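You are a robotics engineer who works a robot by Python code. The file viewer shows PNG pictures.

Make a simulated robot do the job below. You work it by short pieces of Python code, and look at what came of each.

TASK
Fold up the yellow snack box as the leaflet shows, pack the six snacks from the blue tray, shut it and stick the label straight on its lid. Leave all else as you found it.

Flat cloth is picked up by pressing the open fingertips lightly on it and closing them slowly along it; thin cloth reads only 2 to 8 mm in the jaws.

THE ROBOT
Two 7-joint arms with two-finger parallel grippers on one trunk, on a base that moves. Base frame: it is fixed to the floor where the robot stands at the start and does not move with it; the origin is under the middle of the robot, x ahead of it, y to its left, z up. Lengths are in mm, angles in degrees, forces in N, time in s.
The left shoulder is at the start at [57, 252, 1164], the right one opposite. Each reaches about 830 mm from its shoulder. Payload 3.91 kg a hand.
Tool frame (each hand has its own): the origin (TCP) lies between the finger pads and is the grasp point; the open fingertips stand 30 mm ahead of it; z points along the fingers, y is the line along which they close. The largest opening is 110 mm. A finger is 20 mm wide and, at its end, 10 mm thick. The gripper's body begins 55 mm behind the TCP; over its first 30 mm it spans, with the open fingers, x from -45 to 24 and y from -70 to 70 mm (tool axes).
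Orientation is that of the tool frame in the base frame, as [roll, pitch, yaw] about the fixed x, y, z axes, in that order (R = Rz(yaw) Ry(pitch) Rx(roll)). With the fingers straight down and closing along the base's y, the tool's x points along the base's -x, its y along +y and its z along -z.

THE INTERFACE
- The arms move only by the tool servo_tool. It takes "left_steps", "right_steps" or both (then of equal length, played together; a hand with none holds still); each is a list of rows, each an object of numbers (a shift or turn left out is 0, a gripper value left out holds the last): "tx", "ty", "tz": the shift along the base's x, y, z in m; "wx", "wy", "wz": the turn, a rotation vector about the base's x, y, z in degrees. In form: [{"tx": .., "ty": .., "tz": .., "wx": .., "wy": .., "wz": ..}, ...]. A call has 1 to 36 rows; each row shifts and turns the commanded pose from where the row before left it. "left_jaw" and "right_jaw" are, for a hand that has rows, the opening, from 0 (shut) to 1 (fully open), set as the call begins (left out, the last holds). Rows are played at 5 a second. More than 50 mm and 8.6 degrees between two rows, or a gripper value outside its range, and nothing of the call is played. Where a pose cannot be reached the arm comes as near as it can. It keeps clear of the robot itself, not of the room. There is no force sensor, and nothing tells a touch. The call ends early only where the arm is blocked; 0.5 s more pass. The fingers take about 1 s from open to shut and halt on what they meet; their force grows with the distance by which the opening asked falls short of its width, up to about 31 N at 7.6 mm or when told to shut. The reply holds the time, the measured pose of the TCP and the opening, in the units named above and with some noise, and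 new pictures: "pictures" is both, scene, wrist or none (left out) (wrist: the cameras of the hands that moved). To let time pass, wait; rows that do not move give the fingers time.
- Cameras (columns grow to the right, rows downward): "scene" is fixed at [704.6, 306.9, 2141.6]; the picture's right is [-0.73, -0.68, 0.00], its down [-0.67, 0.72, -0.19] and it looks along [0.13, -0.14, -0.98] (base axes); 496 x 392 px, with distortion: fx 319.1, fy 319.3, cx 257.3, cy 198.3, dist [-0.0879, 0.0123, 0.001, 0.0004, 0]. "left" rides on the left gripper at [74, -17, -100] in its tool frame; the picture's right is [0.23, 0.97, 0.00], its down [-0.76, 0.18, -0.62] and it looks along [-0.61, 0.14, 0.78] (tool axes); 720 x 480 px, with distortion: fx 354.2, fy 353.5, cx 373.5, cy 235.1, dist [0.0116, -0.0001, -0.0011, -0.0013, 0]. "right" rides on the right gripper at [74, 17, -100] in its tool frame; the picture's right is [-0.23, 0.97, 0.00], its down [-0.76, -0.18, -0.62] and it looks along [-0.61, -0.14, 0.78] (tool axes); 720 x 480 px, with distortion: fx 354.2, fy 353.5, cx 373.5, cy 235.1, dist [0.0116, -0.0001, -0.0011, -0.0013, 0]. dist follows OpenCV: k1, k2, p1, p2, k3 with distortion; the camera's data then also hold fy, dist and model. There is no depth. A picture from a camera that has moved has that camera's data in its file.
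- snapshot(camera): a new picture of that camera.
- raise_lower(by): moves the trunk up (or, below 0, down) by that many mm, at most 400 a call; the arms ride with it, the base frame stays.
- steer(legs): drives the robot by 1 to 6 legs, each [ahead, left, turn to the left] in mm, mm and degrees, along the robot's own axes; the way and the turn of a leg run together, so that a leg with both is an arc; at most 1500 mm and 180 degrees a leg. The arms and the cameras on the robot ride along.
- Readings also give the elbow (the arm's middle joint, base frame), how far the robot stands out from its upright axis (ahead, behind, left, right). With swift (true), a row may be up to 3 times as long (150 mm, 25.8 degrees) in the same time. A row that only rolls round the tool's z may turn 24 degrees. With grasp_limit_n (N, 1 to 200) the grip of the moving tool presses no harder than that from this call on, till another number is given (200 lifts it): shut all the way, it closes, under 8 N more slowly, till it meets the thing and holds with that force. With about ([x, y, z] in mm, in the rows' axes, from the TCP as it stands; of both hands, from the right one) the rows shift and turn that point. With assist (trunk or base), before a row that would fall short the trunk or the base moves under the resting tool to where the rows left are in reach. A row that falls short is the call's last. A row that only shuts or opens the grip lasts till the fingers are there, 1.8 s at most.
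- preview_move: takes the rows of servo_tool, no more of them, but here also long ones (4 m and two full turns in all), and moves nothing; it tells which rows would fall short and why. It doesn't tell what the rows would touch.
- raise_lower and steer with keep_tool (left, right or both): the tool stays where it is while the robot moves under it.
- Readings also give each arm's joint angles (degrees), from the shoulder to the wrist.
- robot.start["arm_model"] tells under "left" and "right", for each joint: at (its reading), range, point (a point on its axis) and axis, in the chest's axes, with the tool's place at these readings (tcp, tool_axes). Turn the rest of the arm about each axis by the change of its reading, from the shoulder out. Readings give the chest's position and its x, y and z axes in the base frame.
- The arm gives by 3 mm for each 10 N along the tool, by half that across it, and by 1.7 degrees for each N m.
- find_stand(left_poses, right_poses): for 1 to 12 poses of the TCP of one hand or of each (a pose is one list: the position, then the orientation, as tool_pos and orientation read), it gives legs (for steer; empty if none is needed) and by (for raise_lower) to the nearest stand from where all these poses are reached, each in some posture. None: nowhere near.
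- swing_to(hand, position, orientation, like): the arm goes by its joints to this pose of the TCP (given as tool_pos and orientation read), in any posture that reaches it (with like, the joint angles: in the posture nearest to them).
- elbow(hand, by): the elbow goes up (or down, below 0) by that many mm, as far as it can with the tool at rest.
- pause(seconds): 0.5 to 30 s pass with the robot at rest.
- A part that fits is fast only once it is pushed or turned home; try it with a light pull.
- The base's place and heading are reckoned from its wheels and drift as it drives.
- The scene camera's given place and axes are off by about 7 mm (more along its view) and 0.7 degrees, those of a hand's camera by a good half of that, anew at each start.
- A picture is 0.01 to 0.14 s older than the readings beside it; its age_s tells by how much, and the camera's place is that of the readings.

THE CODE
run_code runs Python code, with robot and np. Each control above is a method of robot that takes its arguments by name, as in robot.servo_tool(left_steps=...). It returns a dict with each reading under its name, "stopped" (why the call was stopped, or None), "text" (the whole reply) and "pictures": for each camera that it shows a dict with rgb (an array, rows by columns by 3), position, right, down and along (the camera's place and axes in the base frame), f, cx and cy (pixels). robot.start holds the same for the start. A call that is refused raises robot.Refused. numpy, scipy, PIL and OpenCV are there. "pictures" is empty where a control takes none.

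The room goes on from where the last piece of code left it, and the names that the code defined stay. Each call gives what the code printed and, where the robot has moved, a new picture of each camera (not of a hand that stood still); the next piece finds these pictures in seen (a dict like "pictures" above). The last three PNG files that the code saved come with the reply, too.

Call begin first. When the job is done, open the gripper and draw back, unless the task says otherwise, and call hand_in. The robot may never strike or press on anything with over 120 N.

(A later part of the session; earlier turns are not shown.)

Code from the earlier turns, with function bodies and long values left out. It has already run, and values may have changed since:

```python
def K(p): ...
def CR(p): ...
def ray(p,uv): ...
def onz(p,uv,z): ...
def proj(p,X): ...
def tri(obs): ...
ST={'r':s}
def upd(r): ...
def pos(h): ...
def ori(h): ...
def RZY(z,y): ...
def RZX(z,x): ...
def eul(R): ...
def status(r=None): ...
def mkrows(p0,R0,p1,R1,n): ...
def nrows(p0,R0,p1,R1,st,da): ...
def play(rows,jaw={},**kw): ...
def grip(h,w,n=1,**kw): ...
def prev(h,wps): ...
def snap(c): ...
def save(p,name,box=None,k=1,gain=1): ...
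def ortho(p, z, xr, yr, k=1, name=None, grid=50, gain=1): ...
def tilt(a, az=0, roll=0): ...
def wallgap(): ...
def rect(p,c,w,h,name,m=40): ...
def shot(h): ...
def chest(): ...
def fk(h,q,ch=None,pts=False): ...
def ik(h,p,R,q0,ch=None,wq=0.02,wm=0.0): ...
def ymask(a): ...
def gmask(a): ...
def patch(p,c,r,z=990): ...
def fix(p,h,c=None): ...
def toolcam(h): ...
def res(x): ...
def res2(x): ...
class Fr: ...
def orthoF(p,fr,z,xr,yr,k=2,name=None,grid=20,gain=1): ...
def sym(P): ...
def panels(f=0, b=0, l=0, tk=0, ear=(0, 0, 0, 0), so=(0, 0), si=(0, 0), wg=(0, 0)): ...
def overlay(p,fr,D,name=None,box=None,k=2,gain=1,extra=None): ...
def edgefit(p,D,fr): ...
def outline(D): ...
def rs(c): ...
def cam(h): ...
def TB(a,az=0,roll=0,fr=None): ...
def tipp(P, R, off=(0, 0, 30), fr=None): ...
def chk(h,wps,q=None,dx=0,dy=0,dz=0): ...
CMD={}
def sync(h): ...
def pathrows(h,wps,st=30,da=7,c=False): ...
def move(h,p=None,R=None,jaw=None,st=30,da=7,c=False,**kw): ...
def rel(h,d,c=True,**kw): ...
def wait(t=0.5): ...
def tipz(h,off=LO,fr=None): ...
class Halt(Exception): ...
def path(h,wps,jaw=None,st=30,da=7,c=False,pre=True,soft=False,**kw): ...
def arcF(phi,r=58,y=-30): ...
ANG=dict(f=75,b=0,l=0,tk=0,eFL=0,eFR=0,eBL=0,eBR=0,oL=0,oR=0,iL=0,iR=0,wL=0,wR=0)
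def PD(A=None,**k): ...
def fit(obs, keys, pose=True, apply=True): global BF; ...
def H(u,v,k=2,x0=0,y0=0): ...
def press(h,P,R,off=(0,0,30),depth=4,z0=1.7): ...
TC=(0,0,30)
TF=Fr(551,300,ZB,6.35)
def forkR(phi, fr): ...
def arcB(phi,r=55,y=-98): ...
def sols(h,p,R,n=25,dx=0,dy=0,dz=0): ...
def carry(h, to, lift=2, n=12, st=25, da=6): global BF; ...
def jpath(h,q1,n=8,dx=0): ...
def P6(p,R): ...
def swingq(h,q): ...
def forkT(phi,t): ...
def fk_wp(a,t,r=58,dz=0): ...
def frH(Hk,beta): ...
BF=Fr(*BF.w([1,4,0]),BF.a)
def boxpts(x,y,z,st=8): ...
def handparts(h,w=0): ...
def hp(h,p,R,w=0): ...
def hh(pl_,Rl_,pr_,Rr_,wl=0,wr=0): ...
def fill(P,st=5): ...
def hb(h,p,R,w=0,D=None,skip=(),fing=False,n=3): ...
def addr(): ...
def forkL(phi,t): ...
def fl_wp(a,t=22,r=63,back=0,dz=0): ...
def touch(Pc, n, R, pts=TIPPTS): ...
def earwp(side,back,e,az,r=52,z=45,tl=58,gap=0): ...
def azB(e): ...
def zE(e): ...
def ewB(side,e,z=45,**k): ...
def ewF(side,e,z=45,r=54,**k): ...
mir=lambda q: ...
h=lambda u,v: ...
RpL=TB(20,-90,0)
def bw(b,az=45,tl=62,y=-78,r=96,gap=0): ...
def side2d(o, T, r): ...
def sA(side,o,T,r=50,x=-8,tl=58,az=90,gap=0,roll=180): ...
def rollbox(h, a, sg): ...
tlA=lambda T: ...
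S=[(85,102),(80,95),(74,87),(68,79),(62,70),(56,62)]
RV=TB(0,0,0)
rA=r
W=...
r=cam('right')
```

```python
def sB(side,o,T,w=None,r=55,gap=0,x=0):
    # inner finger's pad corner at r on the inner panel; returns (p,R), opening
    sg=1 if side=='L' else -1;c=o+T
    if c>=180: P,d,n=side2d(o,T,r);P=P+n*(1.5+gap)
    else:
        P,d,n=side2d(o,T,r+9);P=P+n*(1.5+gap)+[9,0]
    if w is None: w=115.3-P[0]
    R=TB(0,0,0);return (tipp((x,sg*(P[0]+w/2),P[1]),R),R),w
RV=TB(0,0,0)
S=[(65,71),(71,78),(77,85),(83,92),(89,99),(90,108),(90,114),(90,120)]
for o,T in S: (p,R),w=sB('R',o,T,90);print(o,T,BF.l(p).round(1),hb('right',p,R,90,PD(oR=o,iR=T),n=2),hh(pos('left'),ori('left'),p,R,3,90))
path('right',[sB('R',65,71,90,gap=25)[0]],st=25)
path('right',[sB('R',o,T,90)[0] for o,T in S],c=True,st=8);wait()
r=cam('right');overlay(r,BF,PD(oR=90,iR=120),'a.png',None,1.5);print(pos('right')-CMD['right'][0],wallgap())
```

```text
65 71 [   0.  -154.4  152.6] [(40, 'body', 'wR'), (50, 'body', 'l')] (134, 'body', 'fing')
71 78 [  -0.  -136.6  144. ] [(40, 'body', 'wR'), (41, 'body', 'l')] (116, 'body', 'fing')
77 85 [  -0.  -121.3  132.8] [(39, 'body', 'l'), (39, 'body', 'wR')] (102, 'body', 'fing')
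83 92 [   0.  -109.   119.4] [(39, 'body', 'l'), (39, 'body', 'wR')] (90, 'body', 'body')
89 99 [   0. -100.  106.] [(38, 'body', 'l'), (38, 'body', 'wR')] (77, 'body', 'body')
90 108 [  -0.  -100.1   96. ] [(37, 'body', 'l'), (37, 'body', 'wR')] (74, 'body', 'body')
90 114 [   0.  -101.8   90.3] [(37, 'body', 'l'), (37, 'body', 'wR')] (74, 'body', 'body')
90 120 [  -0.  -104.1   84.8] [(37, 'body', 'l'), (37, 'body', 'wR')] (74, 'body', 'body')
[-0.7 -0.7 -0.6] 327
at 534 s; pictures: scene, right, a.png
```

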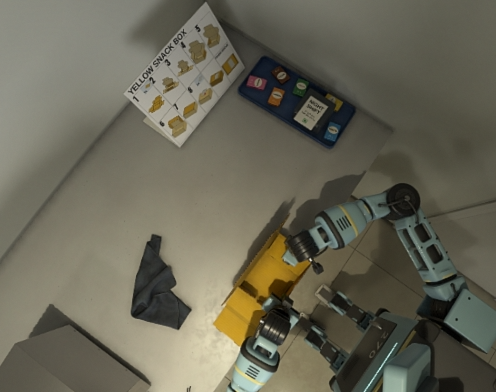

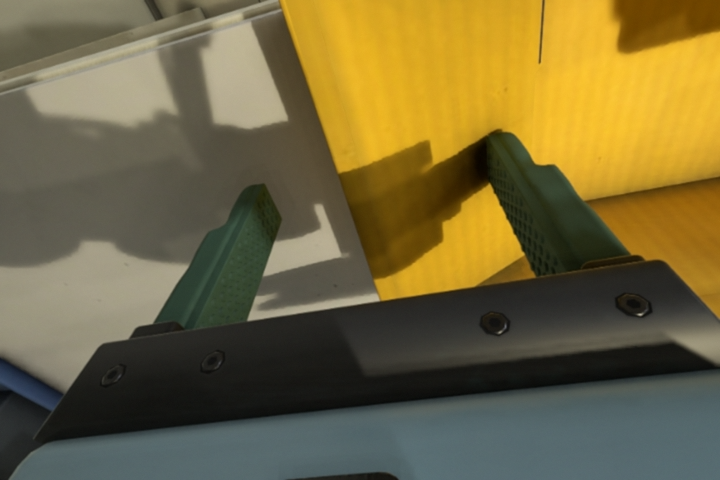

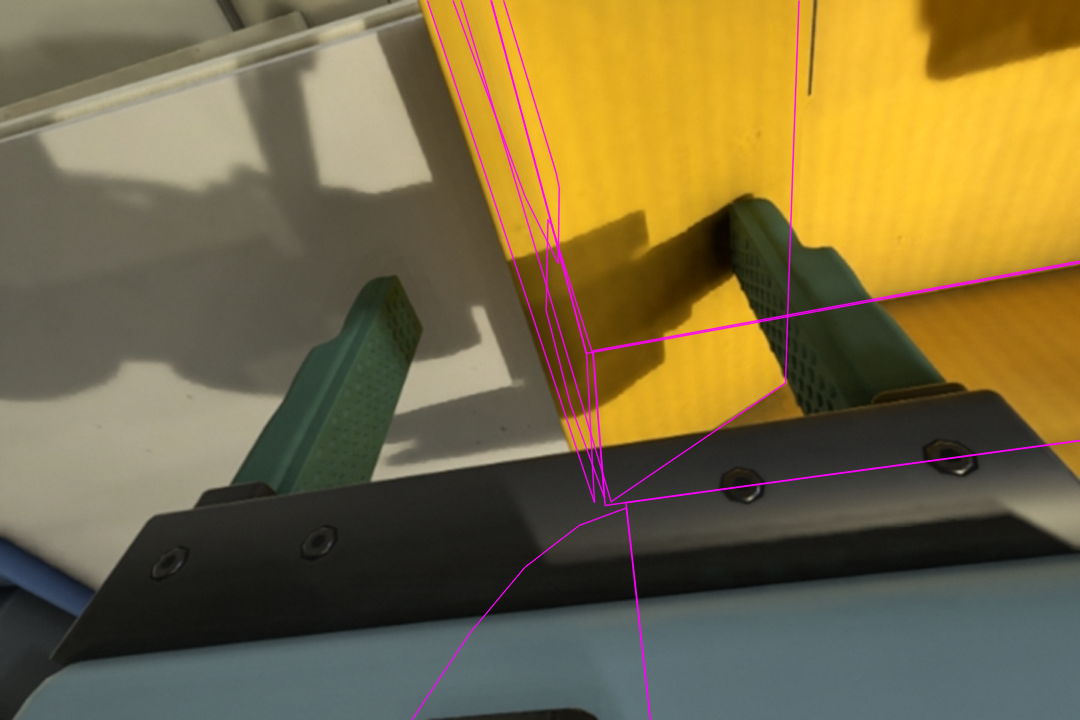

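```python
def stepB(h,side,T,w=None,armfirst=True):
    (p,R),w=sB(side,90,T,w)
    if armfirst:
        move(h,p,R,c=True,st=12);grip(h,w)
    else: move(h,p,R,jaw=w,c=True,st=12)
    return w
for w in (82,74,66,58): stepB('right','R',120,w,False)
for T in (128,136,143,150,156,162):
    w=stepB('right','R',T);print(T,round(w,1),ST['r']['right_width'],BF.l(pos('right')).round(1))
wait();r=cam('right');overlay(r,BF,PD(oR=90,iR=162),'a.png',None,1.5)
```

```text
128 52.4 52.2 [ -2.5 -89.6  77.7]
136 47.6 47.7 [ -0.1 -92.   71.5]
143 42.7 42.7 [ -1.4 -93.7  66.6]
150 37.4 38.1 [ -0.5 -97.3  61.4]
156 32.4 32.0 [ -1.7 -99.3  56.8]
162 27.1 27.5 [  -0.6 -102.3   55.1]
at 546 s; pictures: scene, right, a.png
```

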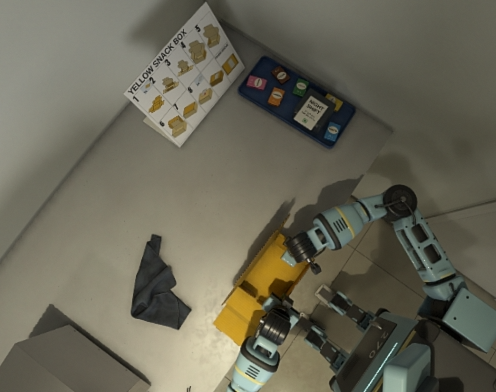

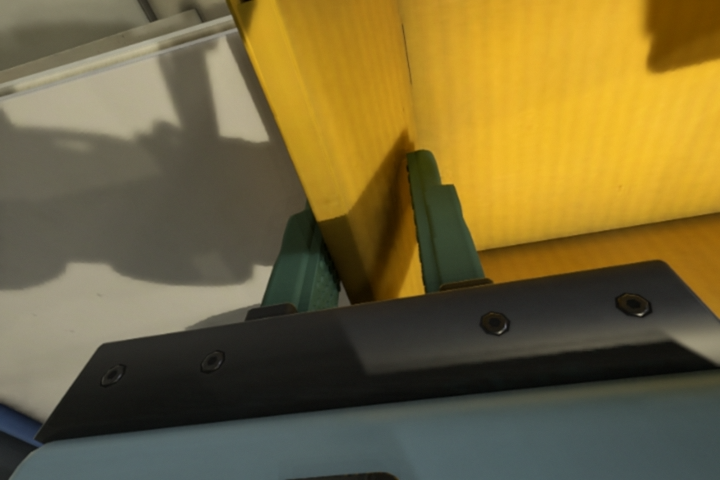

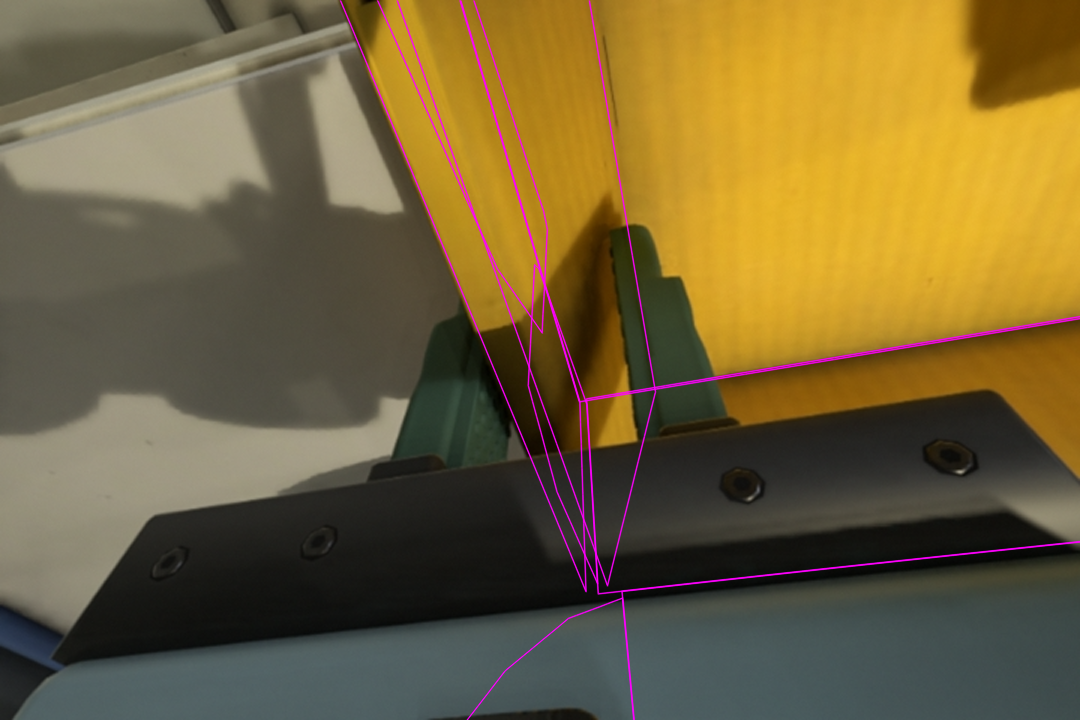

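```python
for T in (168,174,180):
    w=stepB('right','R',T);wait();print(T,round(w,1),ST['r']['right_width'],BF.l(pos('right')).round(1))
r=cam('right');save(r,'a.png',None,1.5)
grip('right',0);wait();print(ST['r']['right_width'],BF.l(pos('right')).round(1))
r=cam('right');overlay(r,BF,PD(oR=90,iR=180),'b.png',None,1.5)
```

```text
168 21.7 24.1 [  -0.9 -102.7   55.2]
174 16.0 21.9 [  -0.7 -104.6   56.9]
right off by [-2.4  4.6  2.8]
180 10.3 20.2 [  -1.8 -105.8   55.3]
20.0 [  -0.6 -106.3   55.9]
at 553 s; pictures: scene, right, a.png, b.png
```

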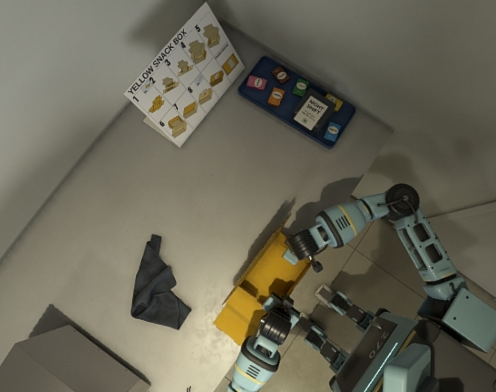

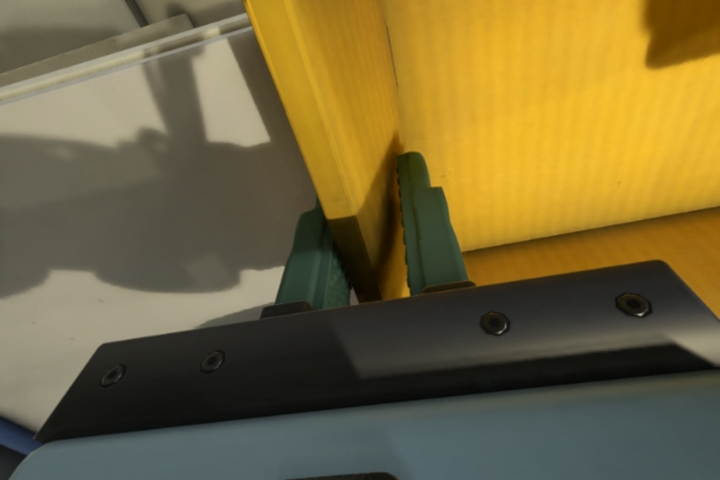

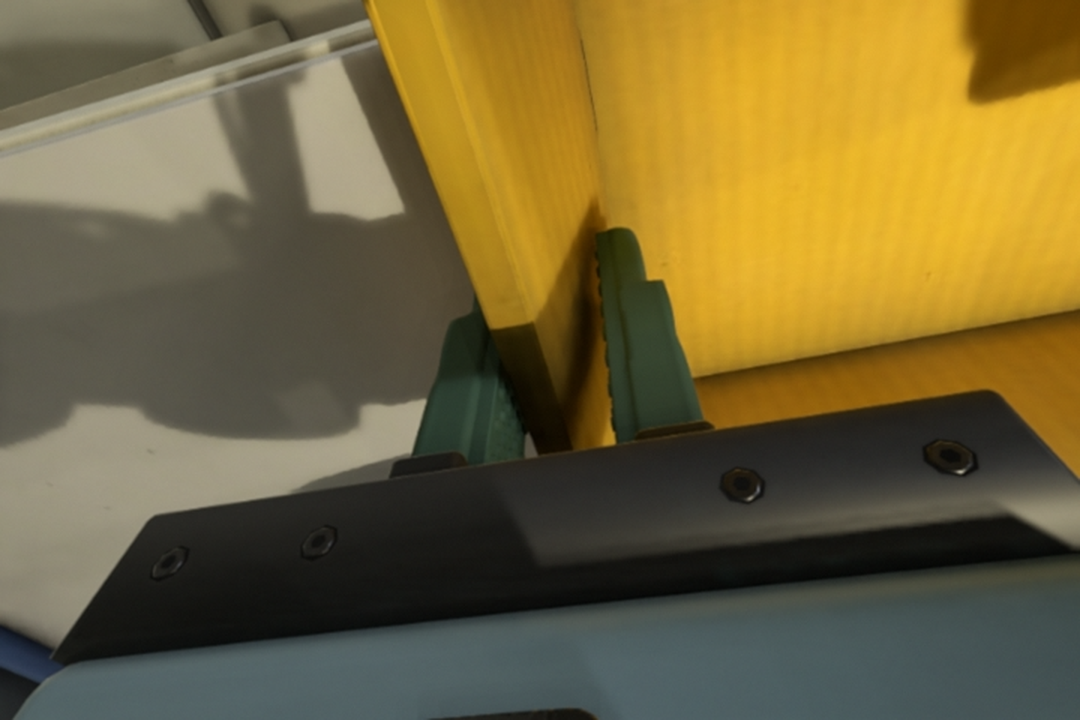

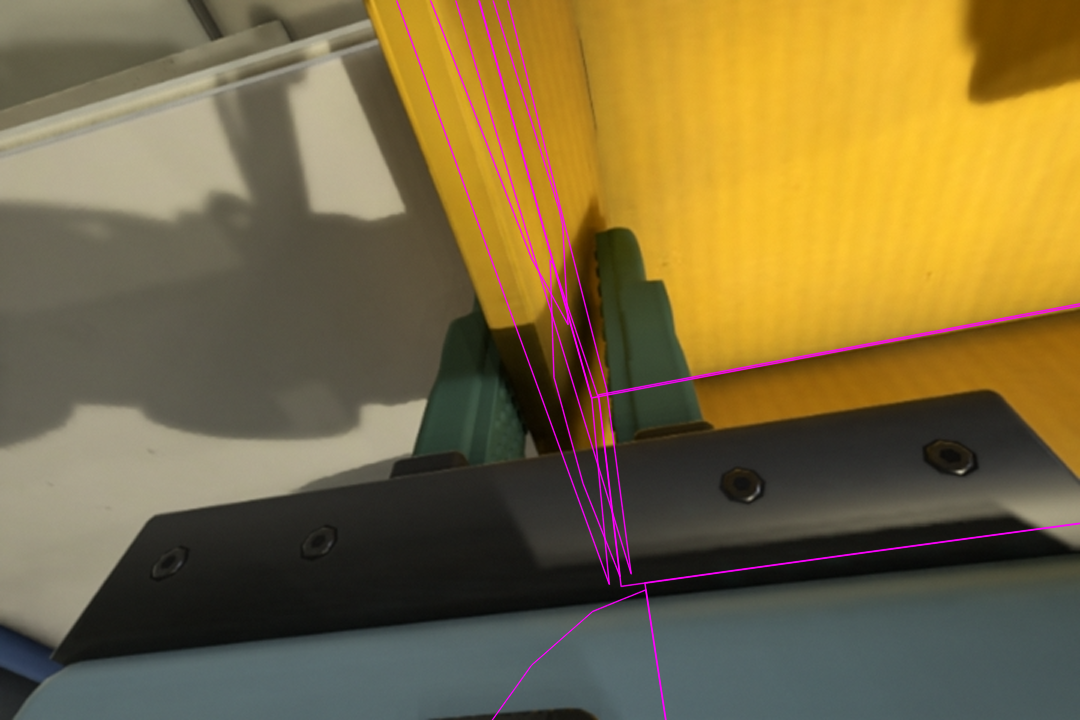

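```python
def stB(h,side,T,dz,armfirst=True,**kw):
    (p,R),w=sB(side,90,T);p=p+[0,0,dz]
    if armfirst: move(h,p,R,c=True,st=12);grip(h,w,**kw)
    else: move(h,p,R,jaw=w,c=True,st=12,**kw)
    wait();print(T,round(w,1),ST['r'][h+'_width'],'cmd',BF.l(p).round(1),'is',BF.l(pos(h)).round(1))
stB('right','R',162,2,False)
r=cam('right');overlay(r,BF,PD(oR=90,iR=162),'a.png',(200,0,500,300),3)
stB('right','R',162,5)
r=cam('right');overlay(r,BF,PD(oR=90,iR=162),'b.png',(200,0,500,300),3)
stB('right','R',168,6)
r=cam('right');overlay(r,BF,PD(oR=90,iR=168),'c.png',(200,0,500,300),3)
```

```text
162 27.1 27.0 cmd [  -0.  -101.7   58.8] is [  -0.7 -102.8   57.5]
162 27.1 27.1 cmd [  -0.  -101.7   61.8] is [  -2.2 -102.8   59.1]
168 21.7 22.4 cmd [  -0.  -104.5   60.7] is [  -1.7 -104.6   57.9]
at 559 s; pictures: scene, right, a.png, b.png, c.png
```

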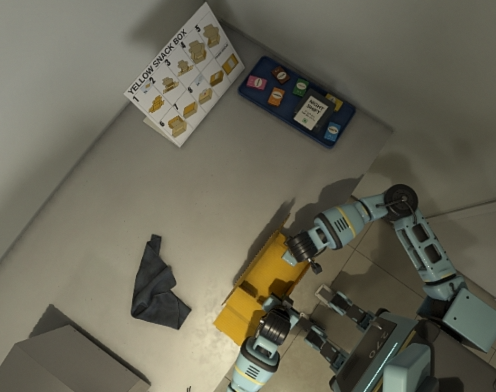

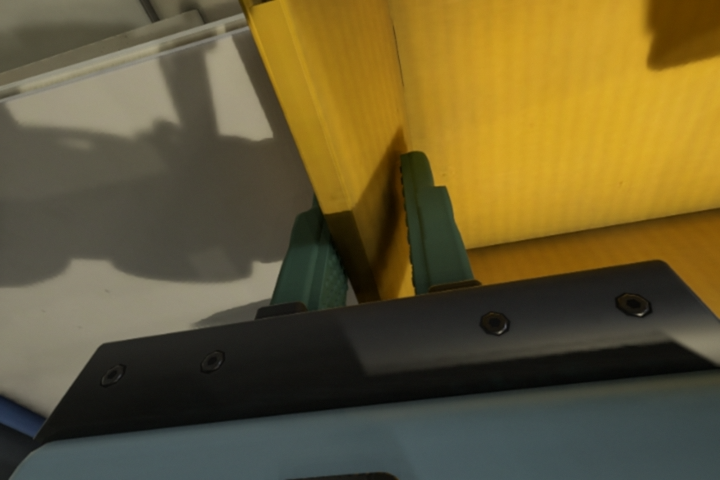

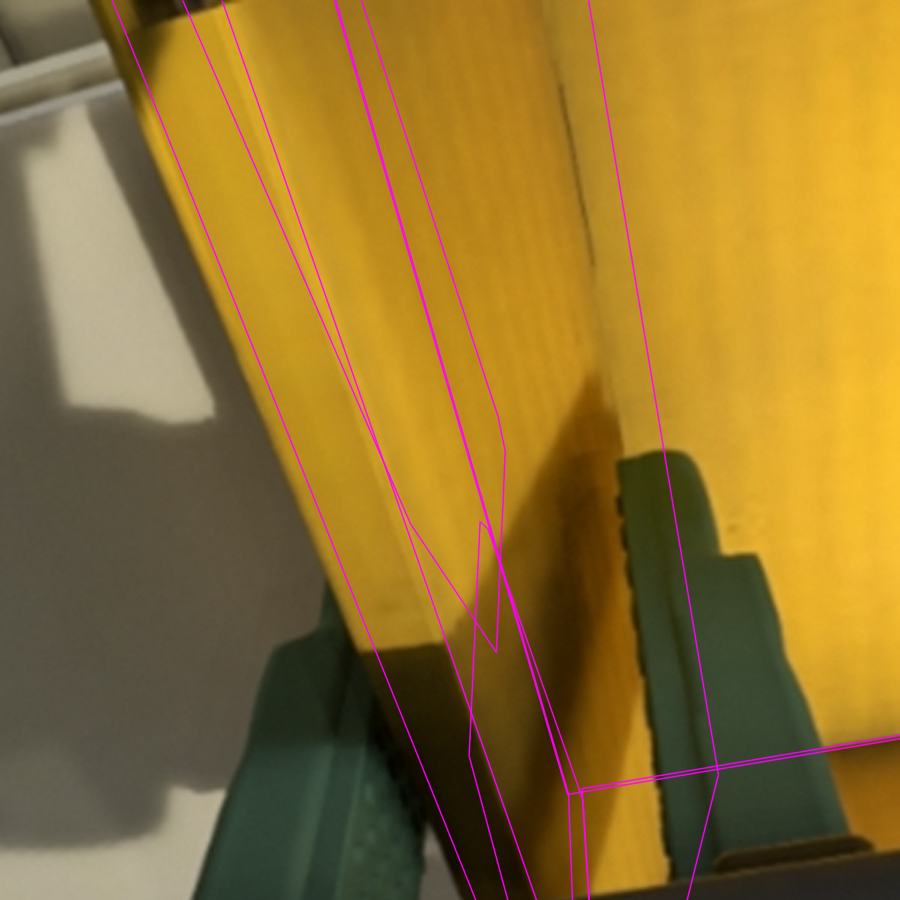

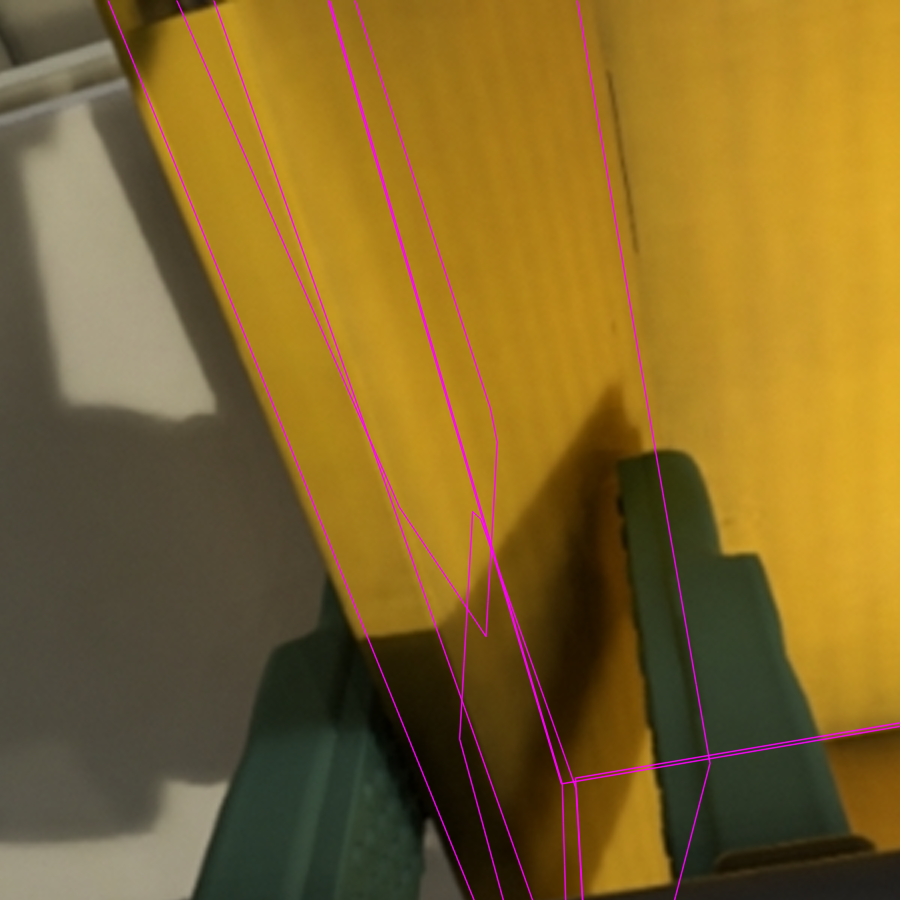

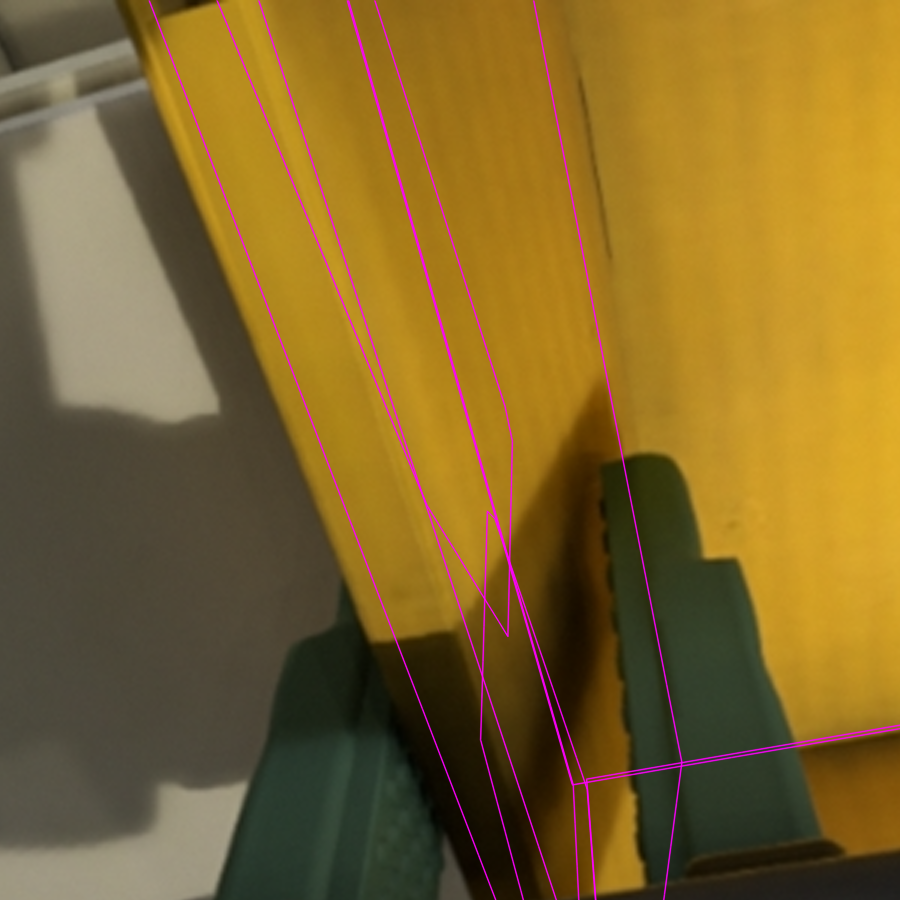

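```python
save(rA,'a.png',(230,0,340,60),9)
save(r,'b.png',(350,0,450,130),7,1.2)
print(tipz('right',TC),tipz('left',TC))
```

```text
[  -1.7 -104.6   27.9] [-73.5  46.7  29.4]
at 559 s; pictures: a.png, b.png
```

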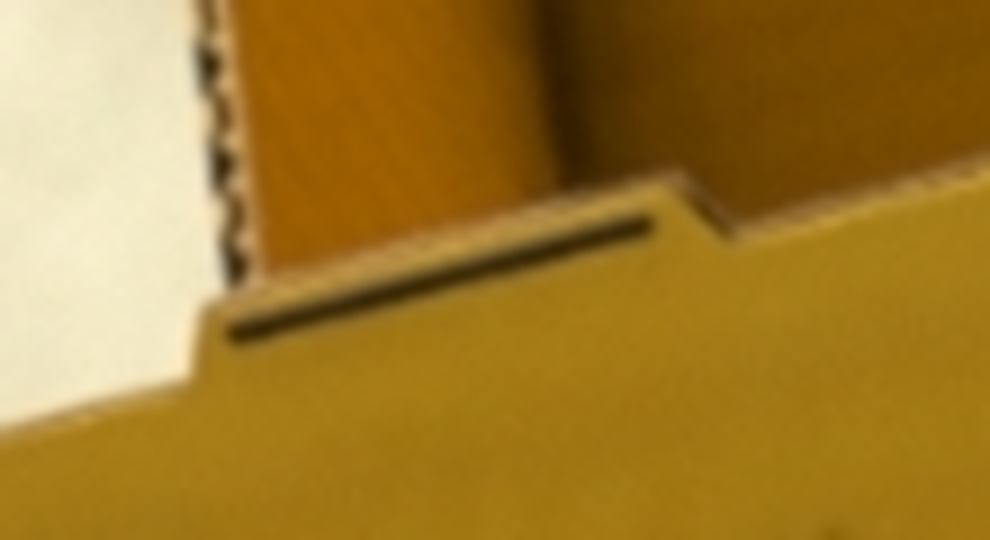

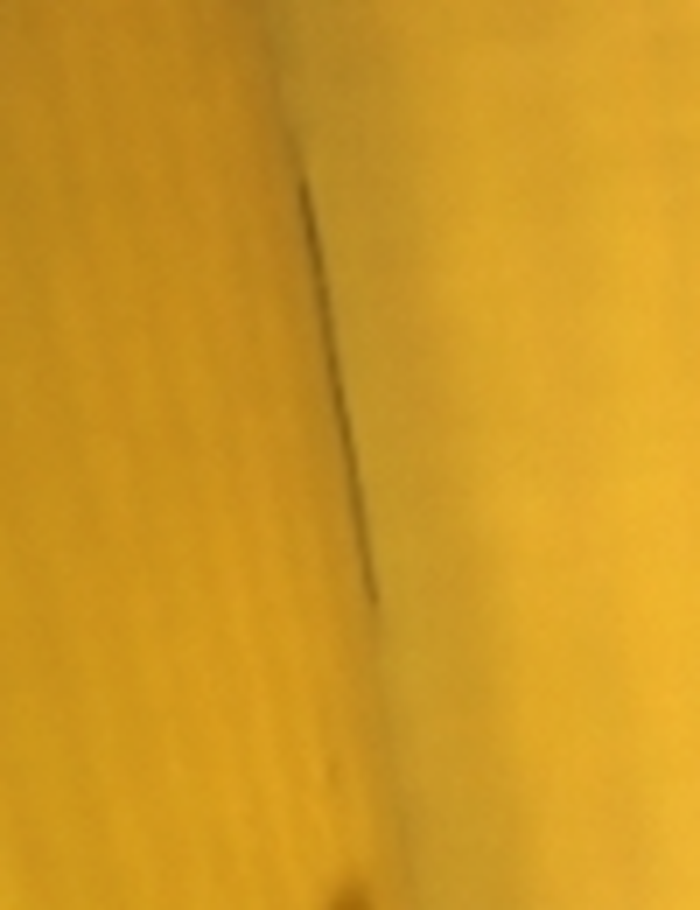

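```python
def sq(h,side,w,z,n=1,du=0,x=0,**kw):
    sg=1 if side=='L' else -1
    move(h,tipp((x,sg*(115.3-w/2+du),z),RV),RV,jaw=w,c=True,st=12,**kw);wait()
    print('w',w,ST['r'][h+'_width'],'cmd',BF.l(CMD[h][0]).round(1),'is',BF.l(pos(h)).round(1),'other',tipz('left' if h=='right' else 'right',TC))
sync('right')
sq('right','R',31,28);sq('right','R',36,13);sq('right','R',31,11);sq('right','R',27,12)
r=cam('right');overlay(r,BF,PD(oR=90,iR=166),'a.png',(200,0,500,300),3)
sq('right','R',23,13.5);sq('right','R',19,15)
r=cam('right');overlay(r,BF,PD(oR=90,iR=166),'b.png',(200,0,500,300),3)
```

```text
w 31 31.7 cmd [  0.  -99.8  58. ] is [ -0.4 -99.8  59.4] other [-74.2  47.3  29. ]
w 36 35.9 cmd [  0.  -97.3  43. ] is [  0.5 -98.7  46.4] other [-74.2  47.3  29.1]
w 31 30.8 cmd [  0.  -99.8  41. ] is [   1.  -102.6   41.9] other [-74.2  47.2  29. ]
w 27 27.0 cmd [  -0.  -101.8   42. ] is [   0.  -102.8   42.9] other [-73.9  45.3  29.6]
w 23 24.6 cmd [  -0.  -103.8   43.5] is [   0.9 -104.7   44.3] other [-73.8  44.9  29.7]
w 19 20.3 cmd [  -0.  -105.8   45. ] is [   0.3 -104.8   45.9] other [-73.5  44.9  29.9]
at 568 s; pictures: scene, right, a.png, b.png
```

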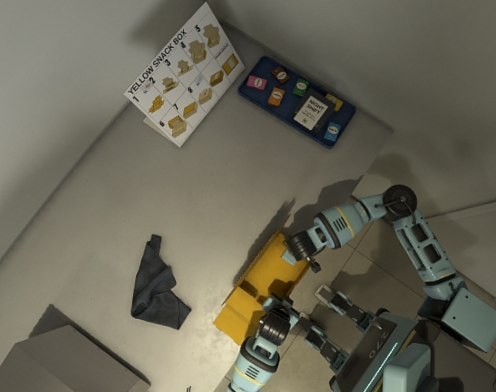

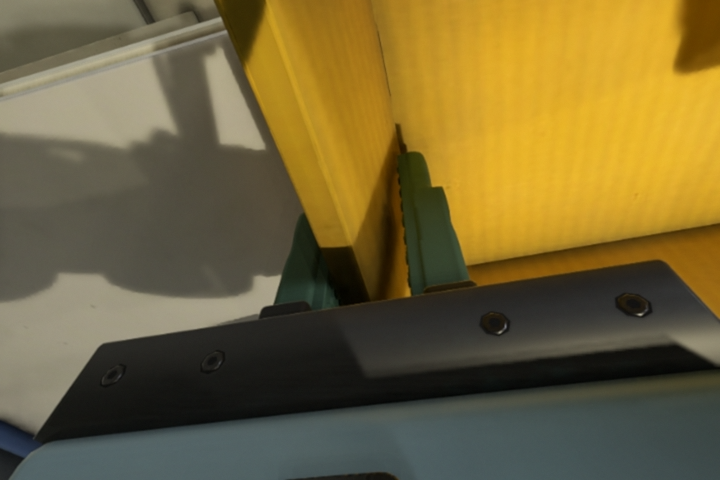

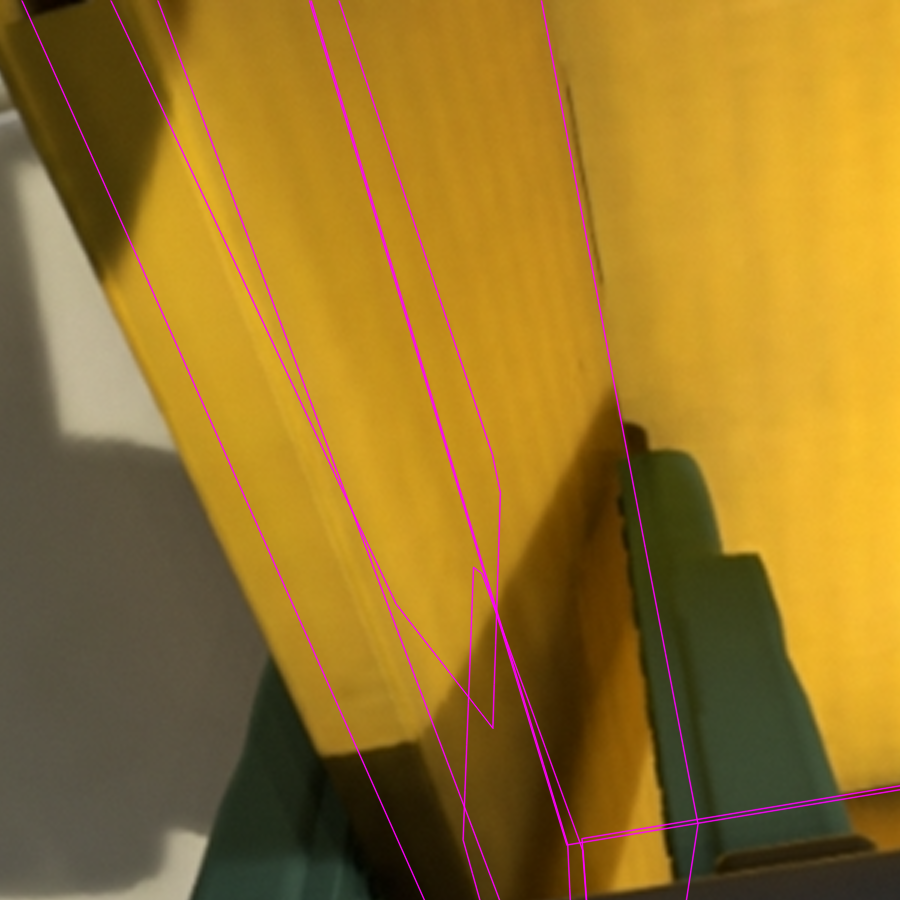

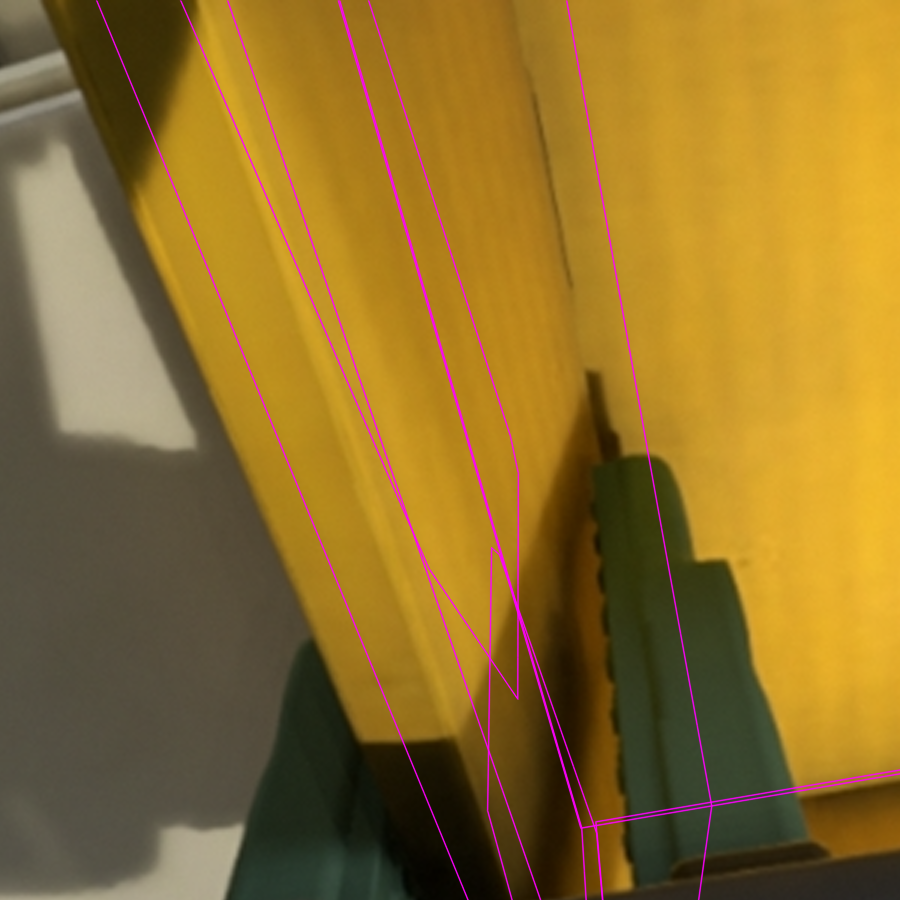

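```python
sq('right','R',15,15.5);sq('right','R',11,16)
r=cam('right');overlay(r,BF,PD(oR=90,iR=180),'a.png',(200,0,500,300),3)
grip('right',0);wait();print(ST['r']['right_width'],BF.l(pos('right')))
r=cam('right');overlay(r,BF,PD(oR=90,iR=180),'b.png',(200,0,500,300),3)
```

```text
w 15 17.6 cmd [  -0.  -107.8   45.5] is [   1.2 -107.7   46. ] other [-74.1  44.9  28.5]
w 11 24.6 cmd [  -0.  -109.8   46. ] is [   0.8 -110.9   47.3] other [-72.4  46.6  29.4]
8.9 [   0.3 -108.7   47.7]
at 573 s; pictures: scene, right, a.png, b.png
```

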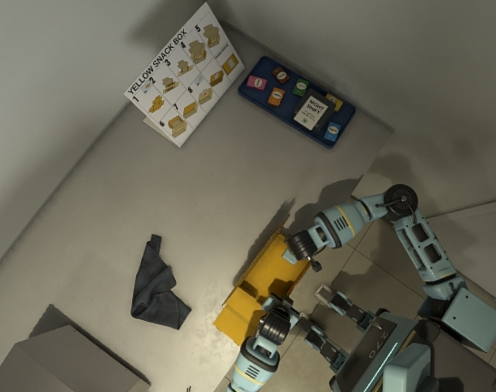

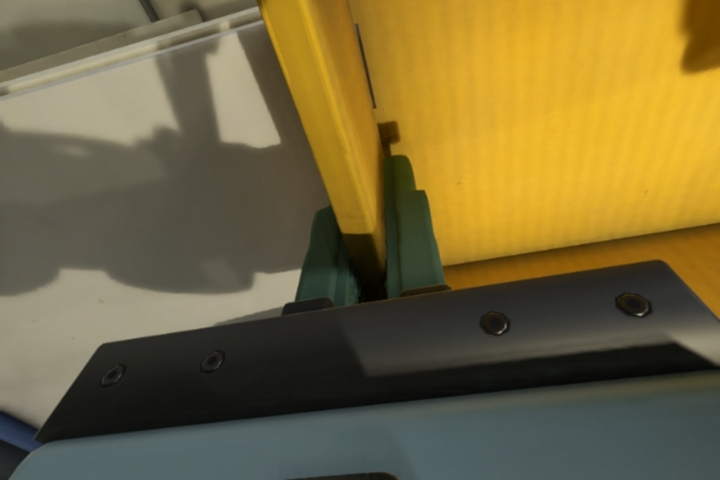

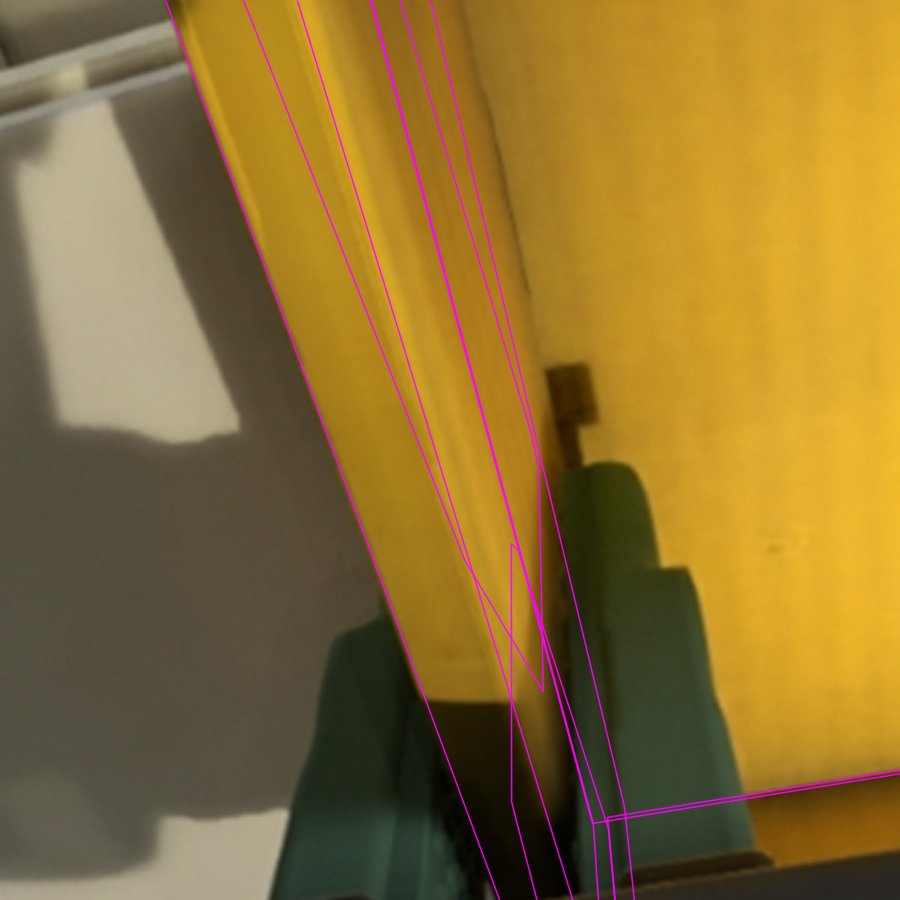

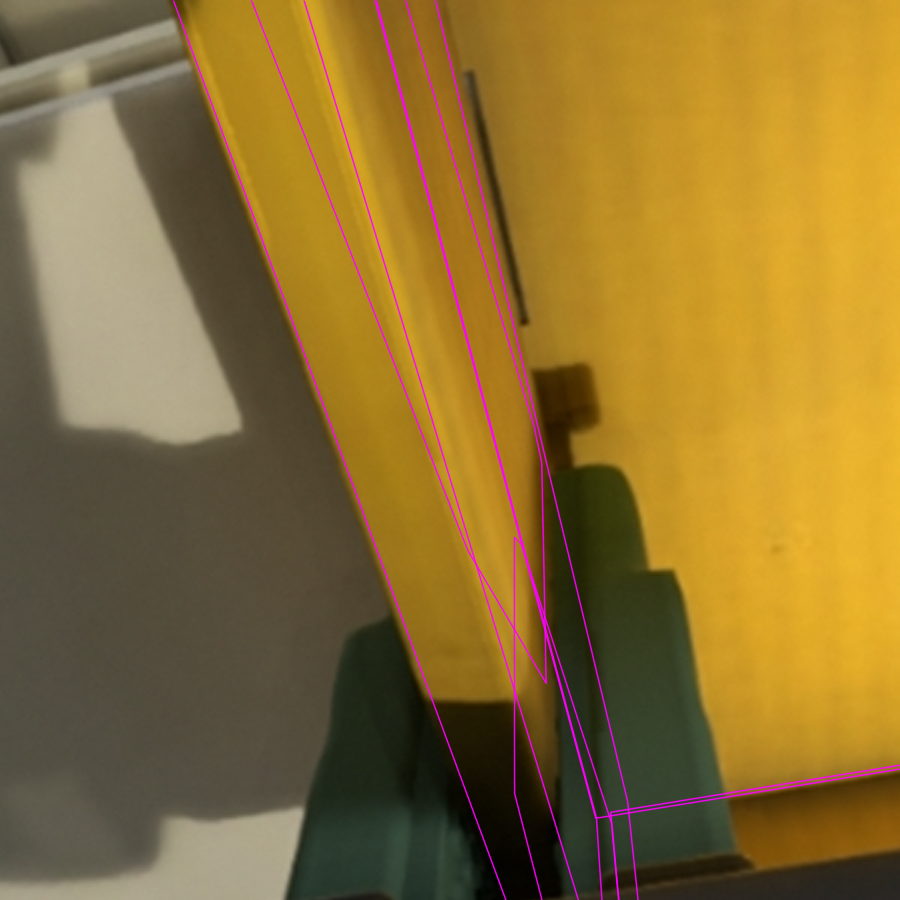

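```python
rel('right',[0,0,-2],st=3);wait();print(BF.l(pos('right')))
grip('right',16);wait();grip('right',40);wait(1.5)
r=cam('right');overlay(r,BF,PD(oR=90,iR=180),'a.png',(200,0,500,300),3);print(ST['r']['right_width'],BF.l(pos('right')))
```

```text
[   0.5 -108.7   47.5]
39.6 [   0.6 -110.2   45.6]
at 577 s; pictures: scene, right, a.png
```

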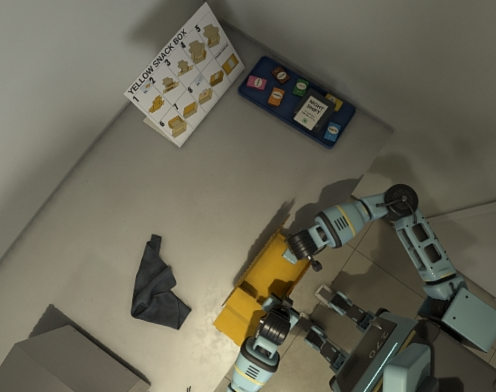

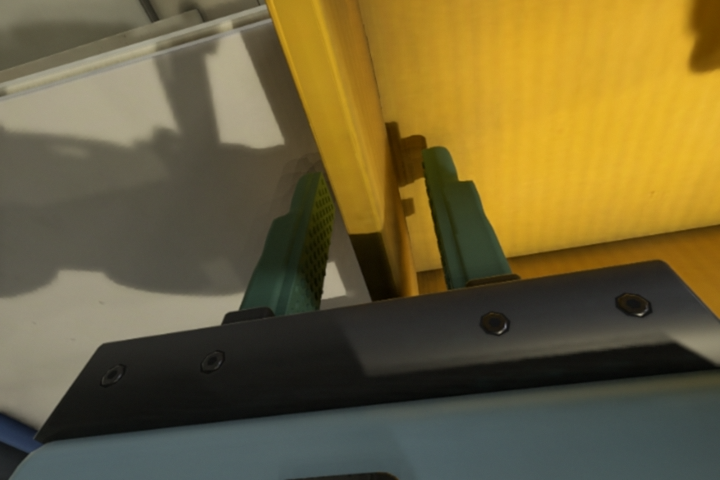

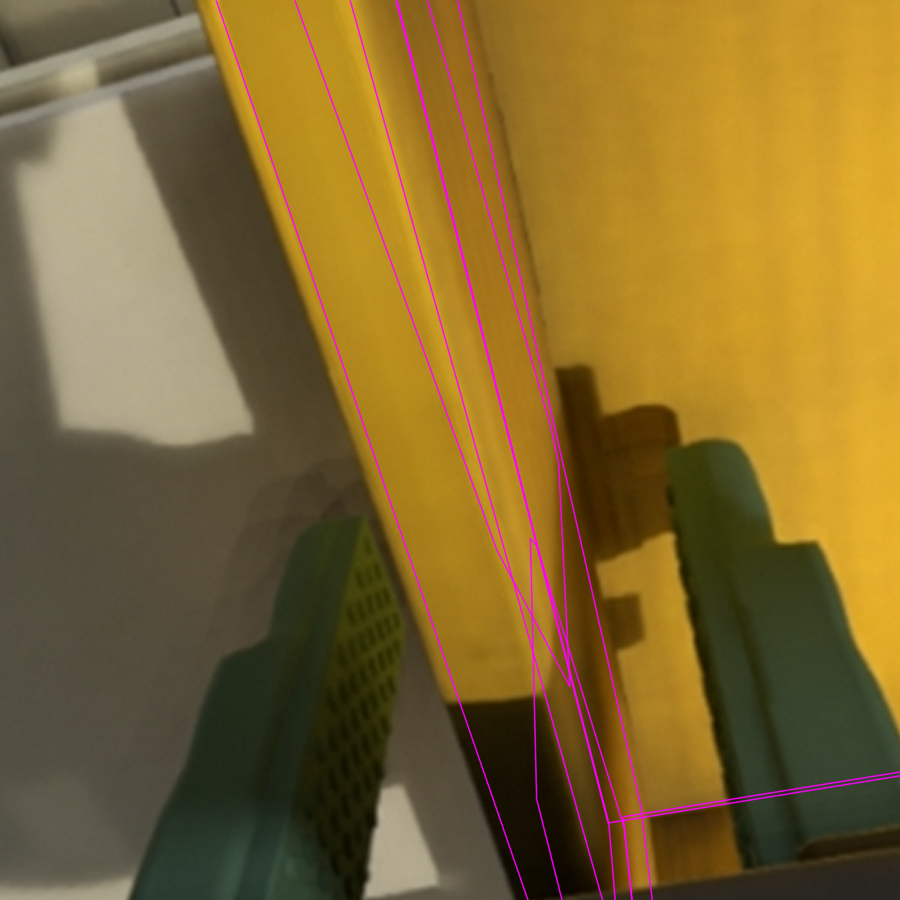

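```python
ANG.update(oR=90,iR=180)
sync('right');rel('right',[0,0,95],st=25)
Rp=TB(20,90,180)
W=[(tipp((-40,-130,130),TB(10,90,135)),TB(10,90,135)),(tipp((-74,-100,125),Rp),Rp)]
chk('right',W)
for p,R in W: print(hb('right',p,R,16,fing=True,n=2),hh(pos('left'),ori('left'),p,R,3,16))
path('right',W,jaw=16,st=30);wait()
r=cam('right');overlay(r,BF,PD(),'a.png',None,1.5)
```

```text
r [112.  46. -93. 110. -74.  84. -71.] err 0.0 0.0 elbow [ 465. -134. 1316.] wrist [ 594.  146. 1339.]
r [107.  50. -89. 119. -74.  76. -22.] err 0.0 0.0 elbow [ 454. -154. 1297.] wrist [ 561.  135. 1324.]
[(55, 'fing', 'oR'), (56, 'fing', 'iR')] (127, 'wrist', 'cam')
[(44, 'fing', 'iR'), (44, 'fing', 'oR')] (123, 'wrist', 'cam')
at 583 s; pictures: scene, right, a.png
```

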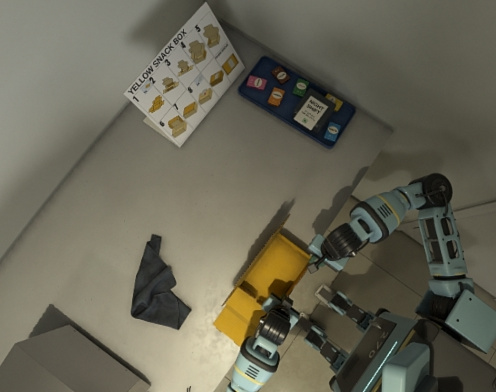

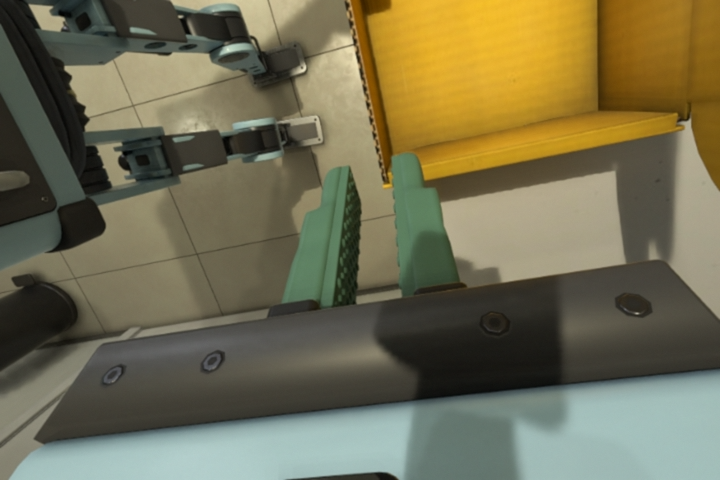

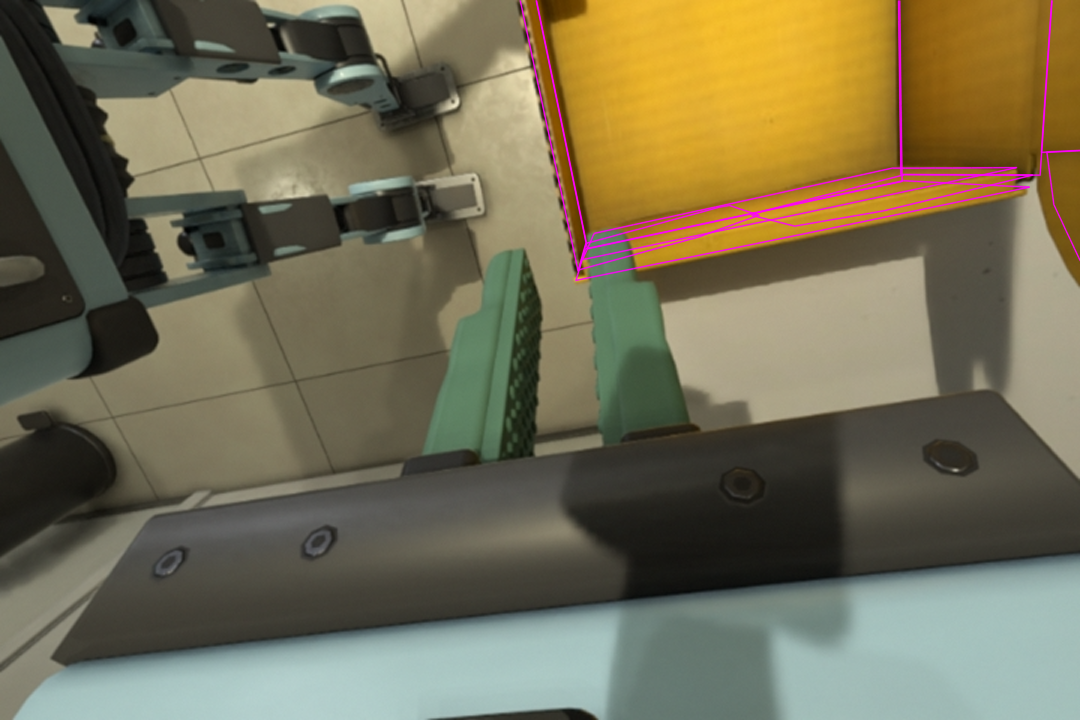

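```python
grip('left',16);wait();sync('left');z0=tipz('left',TC)
W=[(tipp((z0[0],z0[1]+27,105),RpL),RpL),(tipp((-75,110,140),TB(30,-90,0)),TB(30,-90,0))]+[(tipp((-70,180,150),R),R) for R in (TB(35,-90,0),TB(40,-90,315),TB(45,-90,270),TB(50,-90,225),TB(58,-90,180))]
path('left',W[:2],st=30);path('left',W[2:],jaw=0,st=35,da=8)
path('right',[(tipp((-74.8,-45-27,105),Rp),Rp),(tipp((-74.8,-45,28),Rp),Rp)],st=22)
grip('right',0);wait();sync('right');print(ST['r']['right_width'],tipz('right',TC))
carry('right',Fr(*TF.w([68,-30,0]),6.35),lift=1,n=4);wait()
l=cam('left');overlay(l,BF,PD(),'a.png',None,1.5);status()
```

```text
2.9 [-76.5 -45.3  26.2]
left [520.0, 512.3, 1159.3] [-180.0, -58.1, -83.0] w 0.3 q [74.9, 65.2, -61.4, 119.0, 124.2, -56.5, 133.1] el [264.1, 864.3, 1206.2]
right [554.2, 215.6, 1047.1] [-179.9, -20.2, 96.4] w 2.9 q [90.2, 47.9, -86.1, 119.0, -88.7, 71.9, -20.2] el [465.3, -144.5, 1222.2]
stopped None base [165.7, 306.5, 6.3] chest [150.3, 304.6, 1258.3] t 595.6
at 596 s; pictures: scene, right, left, a.png
```

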